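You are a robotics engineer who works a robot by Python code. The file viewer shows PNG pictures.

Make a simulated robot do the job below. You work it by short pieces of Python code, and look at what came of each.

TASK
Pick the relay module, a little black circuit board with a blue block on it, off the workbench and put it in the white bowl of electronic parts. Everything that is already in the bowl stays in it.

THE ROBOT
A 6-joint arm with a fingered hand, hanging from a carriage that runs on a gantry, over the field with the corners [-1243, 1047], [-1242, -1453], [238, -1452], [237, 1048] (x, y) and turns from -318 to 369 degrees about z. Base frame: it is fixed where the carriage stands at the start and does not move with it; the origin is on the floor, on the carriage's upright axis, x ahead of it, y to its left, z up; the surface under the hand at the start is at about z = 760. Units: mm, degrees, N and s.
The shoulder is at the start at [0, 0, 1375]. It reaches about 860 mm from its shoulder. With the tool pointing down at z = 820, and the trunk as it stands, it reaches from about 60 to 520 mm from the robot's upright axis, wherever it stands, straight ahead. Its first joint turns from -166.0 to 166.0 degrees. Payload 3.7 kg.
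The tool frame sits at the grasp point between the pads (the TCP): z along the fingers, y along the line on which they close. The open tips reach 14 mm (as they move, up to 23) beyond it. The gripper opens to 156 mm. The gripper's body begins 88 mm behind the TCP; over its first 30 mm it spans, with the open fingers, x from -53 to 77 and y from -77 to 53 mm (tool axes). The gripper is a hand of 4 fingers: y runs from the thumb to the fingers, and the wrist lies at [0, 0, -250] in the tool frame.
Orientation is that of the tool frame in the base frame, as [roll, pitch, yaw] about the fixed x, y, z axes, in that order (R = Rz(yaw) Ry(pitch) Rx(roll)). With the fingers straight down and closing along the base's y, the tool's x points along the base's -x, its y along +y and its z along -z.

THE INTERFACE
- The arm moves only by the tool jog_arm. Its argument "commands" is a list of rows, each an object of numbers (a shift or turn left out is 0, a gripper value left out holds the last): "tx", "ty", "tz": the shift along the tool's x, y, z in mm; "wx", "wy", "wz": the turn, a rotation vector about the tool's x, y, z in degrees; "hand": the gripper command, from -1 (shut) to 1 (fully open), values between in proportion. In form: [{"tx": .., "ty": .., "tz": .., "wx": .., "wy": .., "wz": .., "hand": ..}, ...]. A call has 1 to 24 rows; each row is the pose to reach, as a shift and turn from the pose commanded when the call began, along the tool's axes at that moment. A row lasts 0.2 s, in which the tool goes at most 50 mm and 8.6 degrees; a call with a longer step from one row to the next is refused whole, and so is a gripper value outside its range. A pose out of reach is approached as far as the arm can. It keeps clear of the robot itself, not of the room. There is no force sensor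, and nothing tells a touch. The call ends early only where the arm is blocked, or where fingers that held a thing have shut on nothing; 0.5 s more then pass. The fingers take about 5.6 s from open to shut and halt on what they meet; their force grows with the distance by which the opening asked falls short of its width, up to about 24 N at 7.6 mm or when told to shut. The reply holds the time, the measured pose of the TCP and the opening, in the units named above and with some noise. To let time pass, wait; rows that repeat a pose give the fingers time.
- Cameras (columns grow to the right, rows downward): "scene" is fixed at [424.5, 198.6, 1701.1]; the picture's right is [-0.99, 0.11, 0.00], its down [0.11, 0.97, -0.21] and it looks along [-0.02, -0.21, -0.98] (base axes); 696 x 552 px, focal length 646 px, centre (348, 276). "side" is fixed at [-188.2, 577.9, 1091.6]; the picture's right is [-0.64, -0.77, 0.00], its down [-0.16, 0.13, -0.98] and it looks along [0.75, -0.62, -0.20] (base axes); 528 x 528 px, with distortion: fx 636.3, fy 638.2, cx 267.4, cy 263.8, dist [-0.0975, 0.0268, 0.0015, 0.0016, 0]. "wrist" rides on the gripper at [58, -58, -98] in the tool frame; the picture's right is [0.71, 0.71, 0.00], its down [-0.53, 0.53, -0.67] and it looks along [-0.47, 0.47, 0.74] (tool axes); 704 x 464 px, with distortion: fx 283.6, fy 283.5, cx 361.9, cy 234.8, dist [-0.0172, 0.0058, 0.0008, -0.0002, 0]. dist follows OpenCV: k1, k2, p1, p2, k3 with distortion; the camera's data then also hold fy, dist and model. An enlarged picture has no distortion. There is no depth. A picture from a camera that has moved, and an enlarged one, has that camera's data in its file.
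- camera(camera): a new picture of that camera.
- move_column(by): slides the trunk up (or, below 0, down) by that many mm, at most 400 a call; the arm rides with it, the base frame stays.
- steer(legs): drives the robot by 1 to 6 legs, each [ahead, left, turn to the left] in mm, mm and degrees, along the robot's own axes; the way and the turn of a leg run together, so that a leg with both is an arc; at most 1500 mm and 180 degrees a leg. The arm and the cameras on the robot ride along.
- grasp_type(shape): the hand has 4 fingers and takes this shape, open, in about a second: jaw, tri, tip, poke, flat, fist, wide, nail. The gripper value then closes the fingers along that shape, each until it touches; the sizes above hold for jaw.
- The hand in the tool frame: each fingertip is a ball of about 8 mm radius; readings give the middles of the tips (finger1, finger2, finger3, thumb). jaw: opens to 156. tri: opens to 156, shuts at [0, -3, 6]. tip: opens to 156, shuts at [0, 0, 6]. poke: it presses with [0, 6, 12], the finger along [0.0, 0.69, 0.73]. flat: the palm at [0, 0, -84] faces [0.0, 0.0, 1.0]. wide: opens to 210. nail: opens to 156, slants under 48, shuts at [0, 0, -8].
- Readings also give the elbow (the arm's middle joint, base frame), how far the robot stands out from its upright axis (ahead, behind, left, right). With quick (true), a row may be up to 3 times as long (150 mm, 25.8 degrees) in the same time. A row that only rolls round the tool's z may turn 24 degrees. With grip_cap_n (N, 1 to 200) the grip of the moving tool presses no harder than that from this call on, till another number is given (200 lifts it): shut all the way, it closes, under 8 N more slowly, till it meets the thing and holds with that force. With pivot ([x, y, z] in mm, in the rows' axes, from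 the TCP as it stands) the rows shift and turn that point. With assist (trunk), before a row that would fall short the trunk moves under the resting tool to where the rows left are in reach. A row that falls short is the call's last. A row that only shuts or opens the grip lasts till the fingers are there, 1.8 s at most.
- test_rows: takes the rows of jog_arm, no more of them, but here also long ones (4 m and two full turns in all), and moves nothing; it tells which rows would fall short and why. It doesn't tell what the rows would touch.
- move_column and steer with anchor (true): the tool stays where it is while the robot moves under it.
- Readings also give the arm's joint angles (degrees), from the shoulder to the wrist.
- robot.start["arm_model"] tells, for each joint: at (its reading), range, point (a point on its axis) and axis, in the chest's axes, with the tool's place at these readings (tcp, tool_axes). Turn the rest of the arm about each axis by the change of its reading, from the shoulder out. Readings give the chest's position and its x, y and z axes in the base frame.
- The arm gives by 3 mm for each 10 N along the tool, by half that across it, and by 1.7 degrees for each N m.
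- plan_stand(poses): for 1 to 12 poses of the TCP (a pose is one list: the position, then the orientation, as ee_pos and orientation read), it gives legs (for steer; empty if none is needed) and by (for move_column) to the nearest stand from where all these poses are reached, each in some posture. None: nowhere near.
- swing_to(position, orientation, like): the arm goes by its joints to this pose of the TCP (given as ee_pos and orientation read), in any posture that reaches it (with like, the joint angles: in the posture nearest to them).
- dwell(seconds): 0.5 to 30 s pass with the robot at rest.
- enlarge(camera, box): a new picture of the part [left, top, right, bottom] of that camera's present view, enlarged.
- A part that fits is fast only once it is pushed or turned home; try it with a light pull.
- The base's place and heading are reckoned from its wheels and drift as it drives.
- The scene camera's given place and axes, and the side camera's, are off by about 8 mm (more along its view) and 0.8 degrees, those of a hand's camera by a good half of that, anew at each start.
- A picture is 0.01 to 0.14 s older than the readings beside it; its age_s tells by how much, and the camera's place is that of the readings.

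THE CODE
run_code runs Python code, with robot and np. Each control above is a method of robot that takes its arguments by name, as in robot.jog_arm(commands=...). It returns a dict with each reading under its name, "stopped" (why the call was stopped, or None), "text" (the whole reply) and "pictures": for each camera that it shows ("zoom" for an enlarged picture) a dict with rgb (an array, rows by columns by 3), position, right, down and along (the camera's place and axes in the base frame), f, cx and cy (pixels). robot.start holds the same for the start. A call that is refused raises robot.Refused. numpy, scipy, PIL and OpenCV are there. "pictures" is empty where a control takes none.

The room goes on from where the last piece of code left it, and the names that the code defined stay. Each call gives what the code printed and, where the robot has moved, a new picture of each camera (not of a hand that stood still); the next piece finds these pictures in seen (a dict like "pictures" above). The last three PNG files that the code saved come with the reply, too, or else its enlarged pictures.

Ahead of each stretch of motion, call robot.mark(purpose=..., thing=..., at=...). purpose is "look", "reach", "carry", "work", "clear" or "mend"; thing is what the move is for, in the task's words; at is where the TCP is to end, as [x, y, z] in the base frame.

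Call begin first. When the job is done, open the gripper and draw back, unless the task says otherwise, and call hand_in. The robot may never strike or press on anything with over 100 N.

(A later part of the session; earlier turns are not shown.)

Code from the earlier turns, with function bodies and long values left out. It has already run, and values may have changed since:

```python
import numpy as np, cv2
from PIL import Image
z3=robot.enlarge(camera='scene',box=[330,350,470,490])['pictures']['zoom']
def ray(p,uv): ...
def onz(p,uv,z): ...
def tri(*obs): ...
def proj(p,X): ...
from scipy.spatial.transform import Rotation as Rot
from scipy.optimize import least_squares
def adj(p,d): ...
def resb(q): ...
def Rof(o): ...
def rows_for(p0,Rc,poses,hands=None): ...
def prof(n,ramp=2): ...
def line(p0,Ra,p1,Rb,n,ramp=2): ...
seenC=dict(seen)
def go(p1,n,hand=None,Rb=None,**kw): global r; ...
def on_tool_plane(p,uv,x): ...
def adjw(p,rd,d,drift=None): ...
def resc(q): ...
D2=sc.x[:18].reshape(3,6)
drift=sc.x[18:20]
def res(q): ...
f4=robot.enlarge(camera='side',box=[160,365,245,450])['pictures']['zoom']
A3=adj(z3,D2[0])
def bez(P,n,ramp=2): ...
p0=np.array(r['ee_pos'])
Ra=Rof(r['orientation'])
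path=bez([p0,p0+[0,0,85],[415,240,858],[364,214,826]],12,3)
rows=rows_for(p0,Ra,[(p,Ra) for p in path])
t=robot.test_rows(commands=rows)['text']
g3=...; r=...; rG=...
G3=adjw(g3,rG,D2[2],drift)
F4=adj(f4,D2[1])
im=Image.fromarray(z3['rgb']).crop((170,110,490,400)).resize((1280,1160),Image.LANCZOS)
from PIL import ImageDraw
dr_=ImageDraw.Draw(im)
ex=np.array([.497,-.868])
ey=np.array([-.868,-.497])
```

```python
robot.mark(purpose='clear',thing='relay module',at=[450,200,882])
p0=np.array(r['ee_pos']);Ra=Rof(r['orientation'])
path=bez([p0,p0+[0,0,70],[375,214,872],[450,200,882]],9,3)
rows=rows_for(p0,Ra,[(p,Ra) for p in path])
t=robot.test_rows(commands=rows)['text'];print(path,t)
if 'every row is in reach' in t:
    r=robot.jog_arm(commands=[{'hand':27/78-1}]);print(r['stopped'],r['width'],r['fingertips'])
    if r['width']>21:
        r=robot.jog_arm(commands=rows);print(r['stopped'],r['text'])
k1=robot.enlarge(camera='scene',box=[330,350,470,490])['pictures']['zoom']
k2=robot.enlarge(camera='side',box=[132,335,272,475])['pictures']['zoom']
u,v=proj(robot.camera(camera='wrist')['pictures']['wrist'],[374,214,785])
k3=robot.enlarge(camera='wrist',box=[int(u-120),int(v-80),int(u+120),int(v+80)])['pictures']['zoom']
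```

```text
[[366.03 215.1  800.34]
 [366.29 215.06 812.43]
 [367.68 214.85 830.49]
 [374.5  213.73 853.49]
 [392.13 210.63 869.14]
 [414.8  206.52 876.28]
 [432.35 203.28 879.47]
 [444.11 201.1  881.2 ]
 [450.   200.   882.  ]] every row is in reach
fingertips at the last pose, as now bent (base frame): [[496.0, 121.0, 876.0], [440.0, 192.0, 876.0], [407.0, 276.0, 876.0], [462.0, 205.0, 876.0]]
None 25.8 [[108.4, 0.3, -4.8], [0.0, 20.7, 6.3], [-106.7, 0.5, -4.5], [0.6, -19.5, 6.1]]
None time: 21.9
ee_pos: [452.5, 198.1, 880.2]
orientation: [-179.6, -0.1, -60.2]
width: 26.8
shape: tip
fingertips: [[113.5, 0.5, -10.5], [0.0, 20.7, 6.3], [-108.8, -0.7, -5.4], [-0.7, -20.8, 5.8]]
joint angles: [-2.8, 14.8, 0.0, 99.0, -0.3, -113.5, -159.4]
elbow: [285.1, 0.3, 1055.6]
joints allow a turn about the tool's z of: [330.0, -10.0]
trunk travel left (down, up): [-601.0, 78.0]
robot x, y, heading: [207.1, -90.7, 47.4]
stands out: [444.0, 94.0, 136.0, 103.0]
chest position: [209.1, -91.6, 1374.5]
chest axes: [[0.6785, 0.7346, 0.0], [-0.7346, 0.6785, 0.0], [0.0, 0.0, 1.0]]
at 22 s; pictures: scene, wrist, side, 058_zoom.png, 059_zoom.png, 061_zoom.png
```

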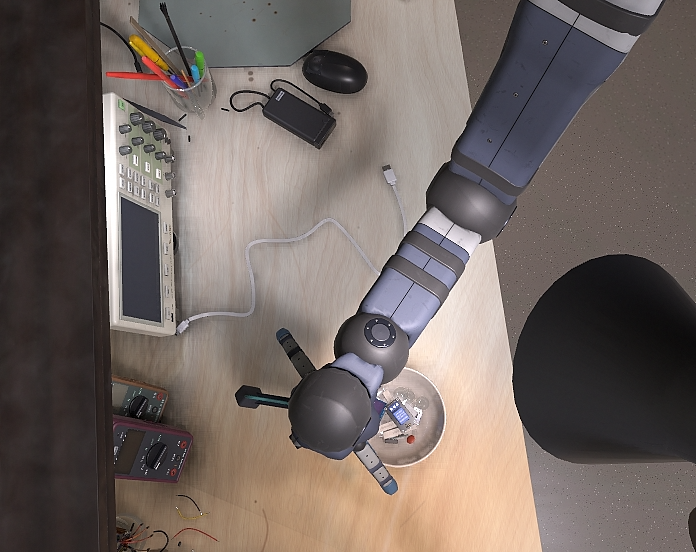

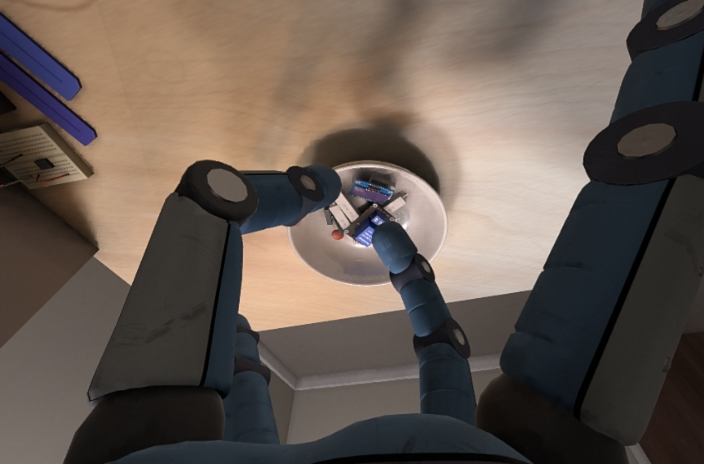

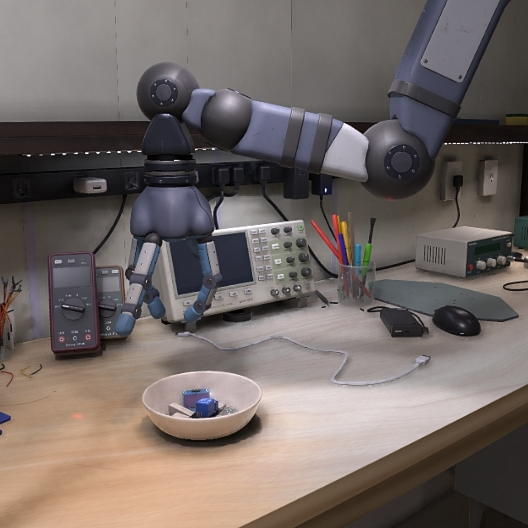

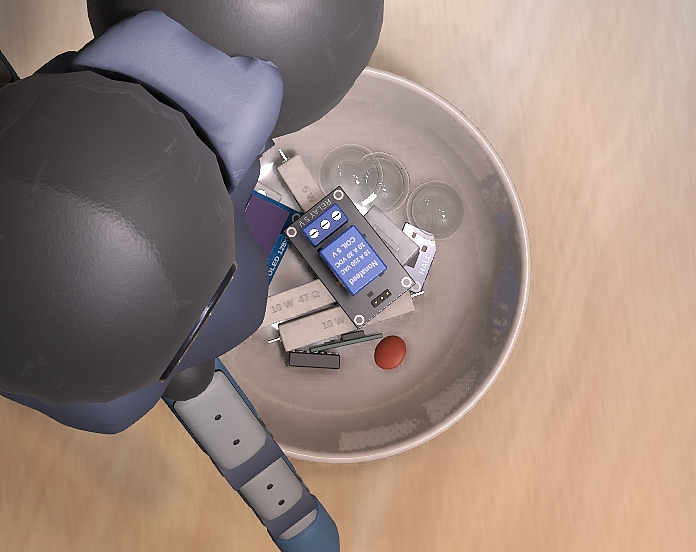

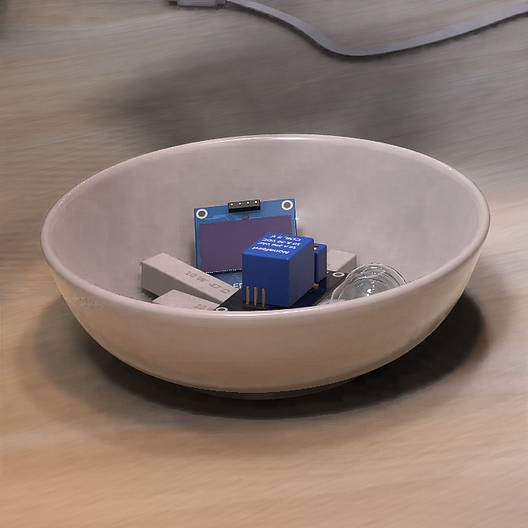

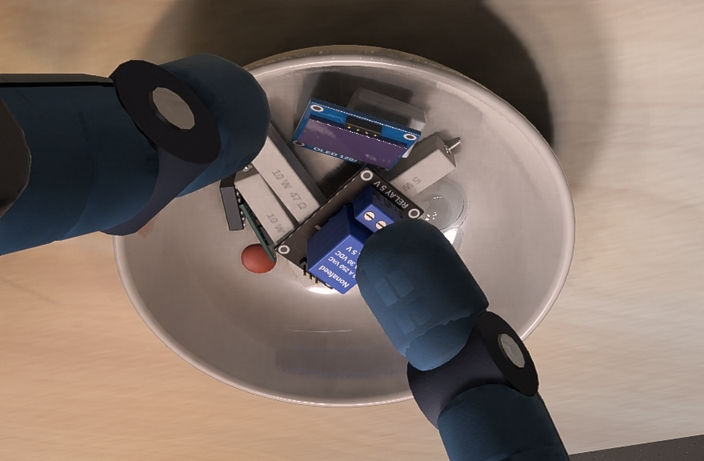

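```python
rK=r
m2=robot.enlarge(camera='side',box=[160,365,245,450])['pictures']['zoom']
m3=robot.enlarge(camera='wrist',box=[325,165,425,231])['pictures']['zoom']
m1=robot.enlarge(camera='scene',box=[355,370,445,460])['pictures']['zoom']
K2=adj(k2,D2[1]);K3=adjw(k3,rK,D2[2],drift)
print(tri((K2,(202,213)),(K3,(317,108))),tri((K2,(287,204)),(K3,(409,136))))
```

```text
(array([418.2 , 210.71, 785.97]), [0.03726283985424534, 0.03726283985407687]) (array([403.69, 188.19, 787.39]), [0.20789162514295878, 0.20789162514290793])
at 22 s; pictures: 063_zoom.png, 064_zoom.png, 065_zoom.png
```

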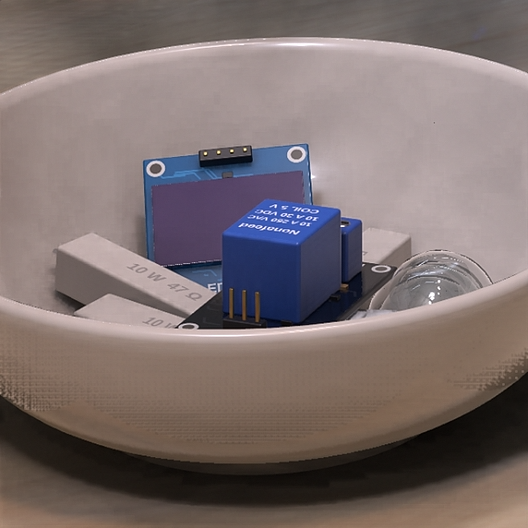

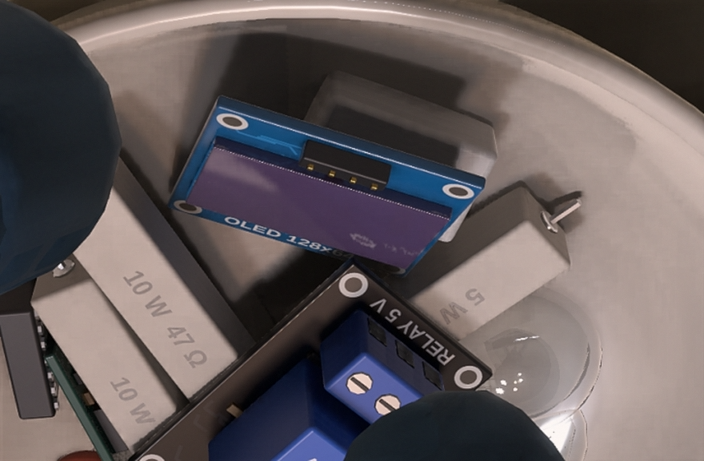

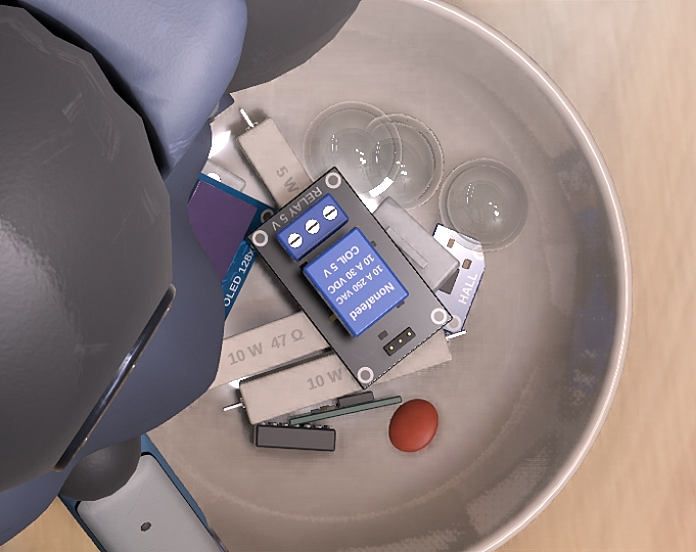

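```python
H=np.array([tri((A3,a),(F4,b))[0] for a,b in (((194,248),(167,187)),((230,180),(308,182)),((297,217),(307,256)),((260,286),(161,261)))])
M1=adj(m1,D2[0]);M2=adj(m2,D2[1]);M3=adjw(m3,rK,D2[2],drift)
ob=[(M2,0,(156,168),0),(M2,1,(296,154),0),(M1,2,(266,214),0),(M3,0,(232,121),1),(M3,1,(458,191),1),(M3,3,(187,208),1)]
def ro(q):
    P=Rot.from_rotvec(q[:3]).apply(H-H.mean(0))+H.mean(0)+q[3:6]
    return np.r_[np.concatenate([proj(p,P[i])+k*q[6:]-uv for p,i,uv,k in ob]),q[6:]/10]
so=least_squares(ro,np.zeros(8));print(np.degrees(np.linalg.norm(so.x[:3])),so.x[3:],so.fun)
```

```text
28.03106096478203 [-1.46  2.25  0.95 -4.3   9.79] [ 0.31  1.22  0.87 -1.2  -0.39  1.35 -0.86  0.35  1.11 -0.27 -0.2  -0.17
 -0.43  0.98]
at 22 s; pictures: none, as the robot has not moved
```

```python
def crop(p,box,s=5,g=.7):
    im=(p['rgb']/255.)**g
    return Image.fromarray((im*255).astype(np.uint8)).crop(box).resize(((box[2]-box[0])*s,(box[3]-box[1])*s),Image.BICUBIC)
a=crop(f4,(135,135,335,305));b=crop(m2,(135,135,335,305))
a.save('before.png');b.save('after.png');crop(m3,(160,80,500,300),3,.55).save('after_w.png')
print(H,[np.linalg.norm(H[i]-H[(i+1)%4]) for i in range(4)])
```

```text
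[[422.16 205.63 779.26]
 [406.75 183.3  779.03]
 [384.51 198.69 775.7 ]
 [400.3  221.06 775.86]] [np.float64(27.13179175554267), np.float64(27.25619913289531), np.float64(27.38565223015919), np.float64(26.969225098880568)]
at 22 s; pictures: before.png, after.png, after_w.png
```

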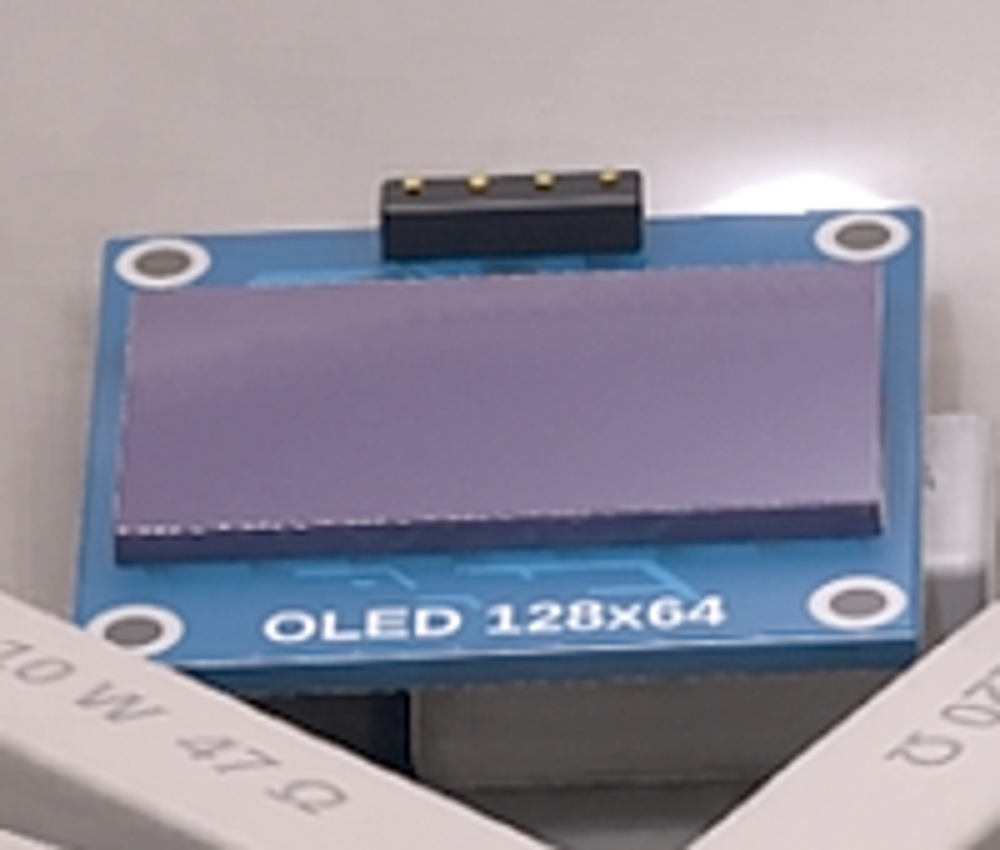

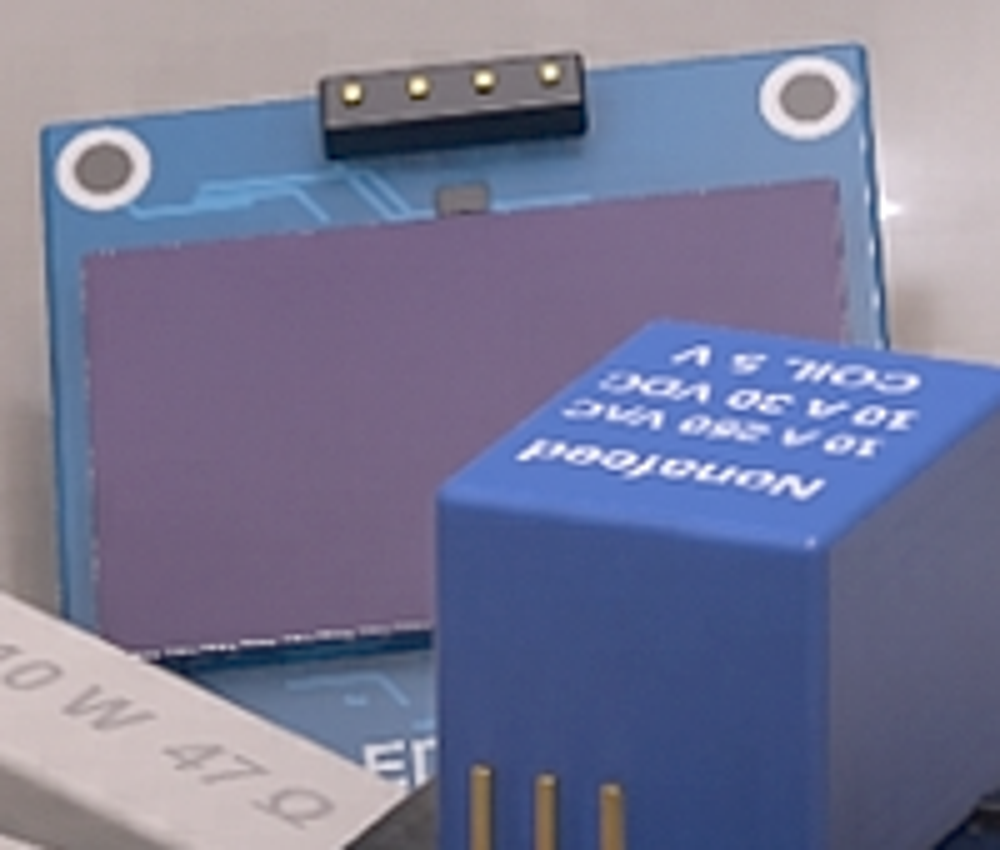

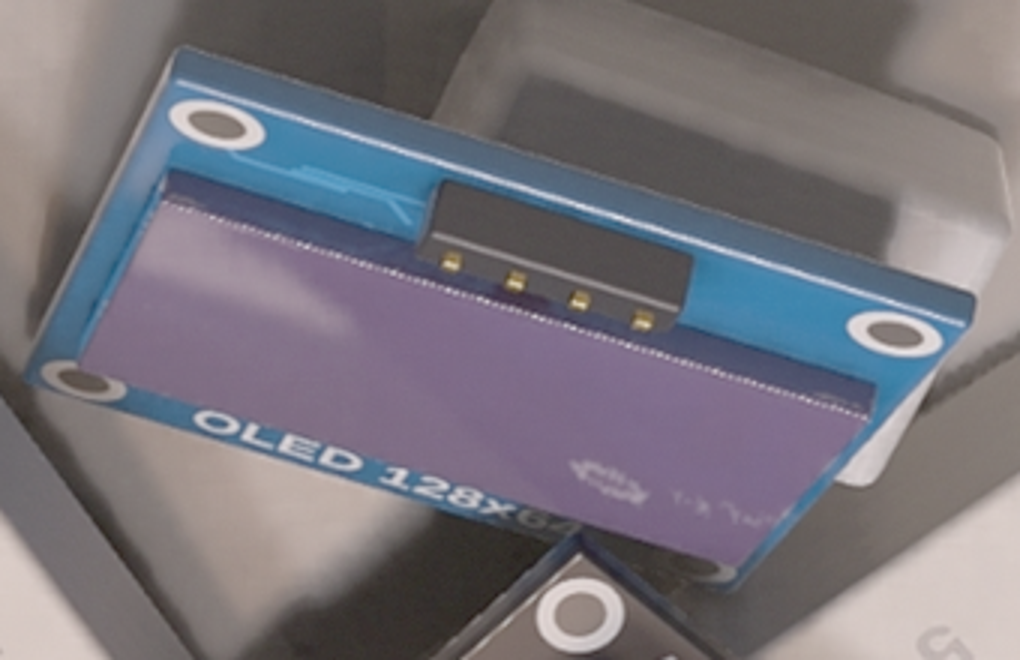

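```python
sd=lambda p:(135+p[0]/5,135+p[1]/5);sn=lambda p:(170+p[0]/4,110+p[1]/4);wr=lambda p:(160+p[0]/3,80+p[1]/3)
bs=[(162,263),(863,236),(857,603),(135,632),(133,295),(882,264),(879,502),(117,533)]
bn=[(94,553),(241,278),(507,431),(362,705),(138,590),(292,296),(468,399),(312,689)]
H=np.array([tri((A3,sn(a)),(F4,sd(b)))[0] for a,b in zip(bn,bs)])
ob=[(M2,i,sd(p),0) for i,p in {0:(103,168),1:(807,97),4:(82,254),5:(835,179),7:(98,662)}.items()]
ob+=[(M3,i,wr(p),1) for i,p in {0:(216,125),1:(894,333),3:(83,382),4:(162,200),5:(869,416),6:(742,564),7:(77,364)}.items()]
ob+=[(M1,2,(266,214),0),(M1,6,(255,206),0)]
def ro(q):
    P=Rot.from_rotvec(q[:3]).apply(H-H.mean(0))+H.mean(0)+q[3:6]
    return np.r_[np.concatenate([proj(adj(p,q[6:]) if k else p,P[i])-uv for p,i,uv,k in ob]),q[6:9]/2,q[9:]/.4]
so=least_squares(ro,np.zeros(12));print(np.degrees(np.linalg.norm(so.x[:3])),so.x[3:],so.fun)
print('sd',np.degrees(np.sqrt(np.diag(np.linalg.inv(so.jac.T@so.jac))[:3])))
```

```text
28.724311852736104 [-1.66  2.46  0.67  1.06 -0.94  0.71  0.23 -0.17  0.32] [ 0.18  0.25  0.61 -0.79  0.36  1.13  0.52 -1.09  1.79  0.31 -0.39  0.35
  0.83  0.03  0.79 -0.4  -0.89  0.34  1.19 -1.11 -1.89  0.4   0.33  0.39
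 -1.59  1.93 -0.18  1.83  0.53 -0.47  0.35  0.58 -0.44  0.79]
sd [0.35 0.38 0.3 ]
at 22 s; pictures: none, as the robot has not moved
```

Request:
hand_in()

```text
Handed in.
```

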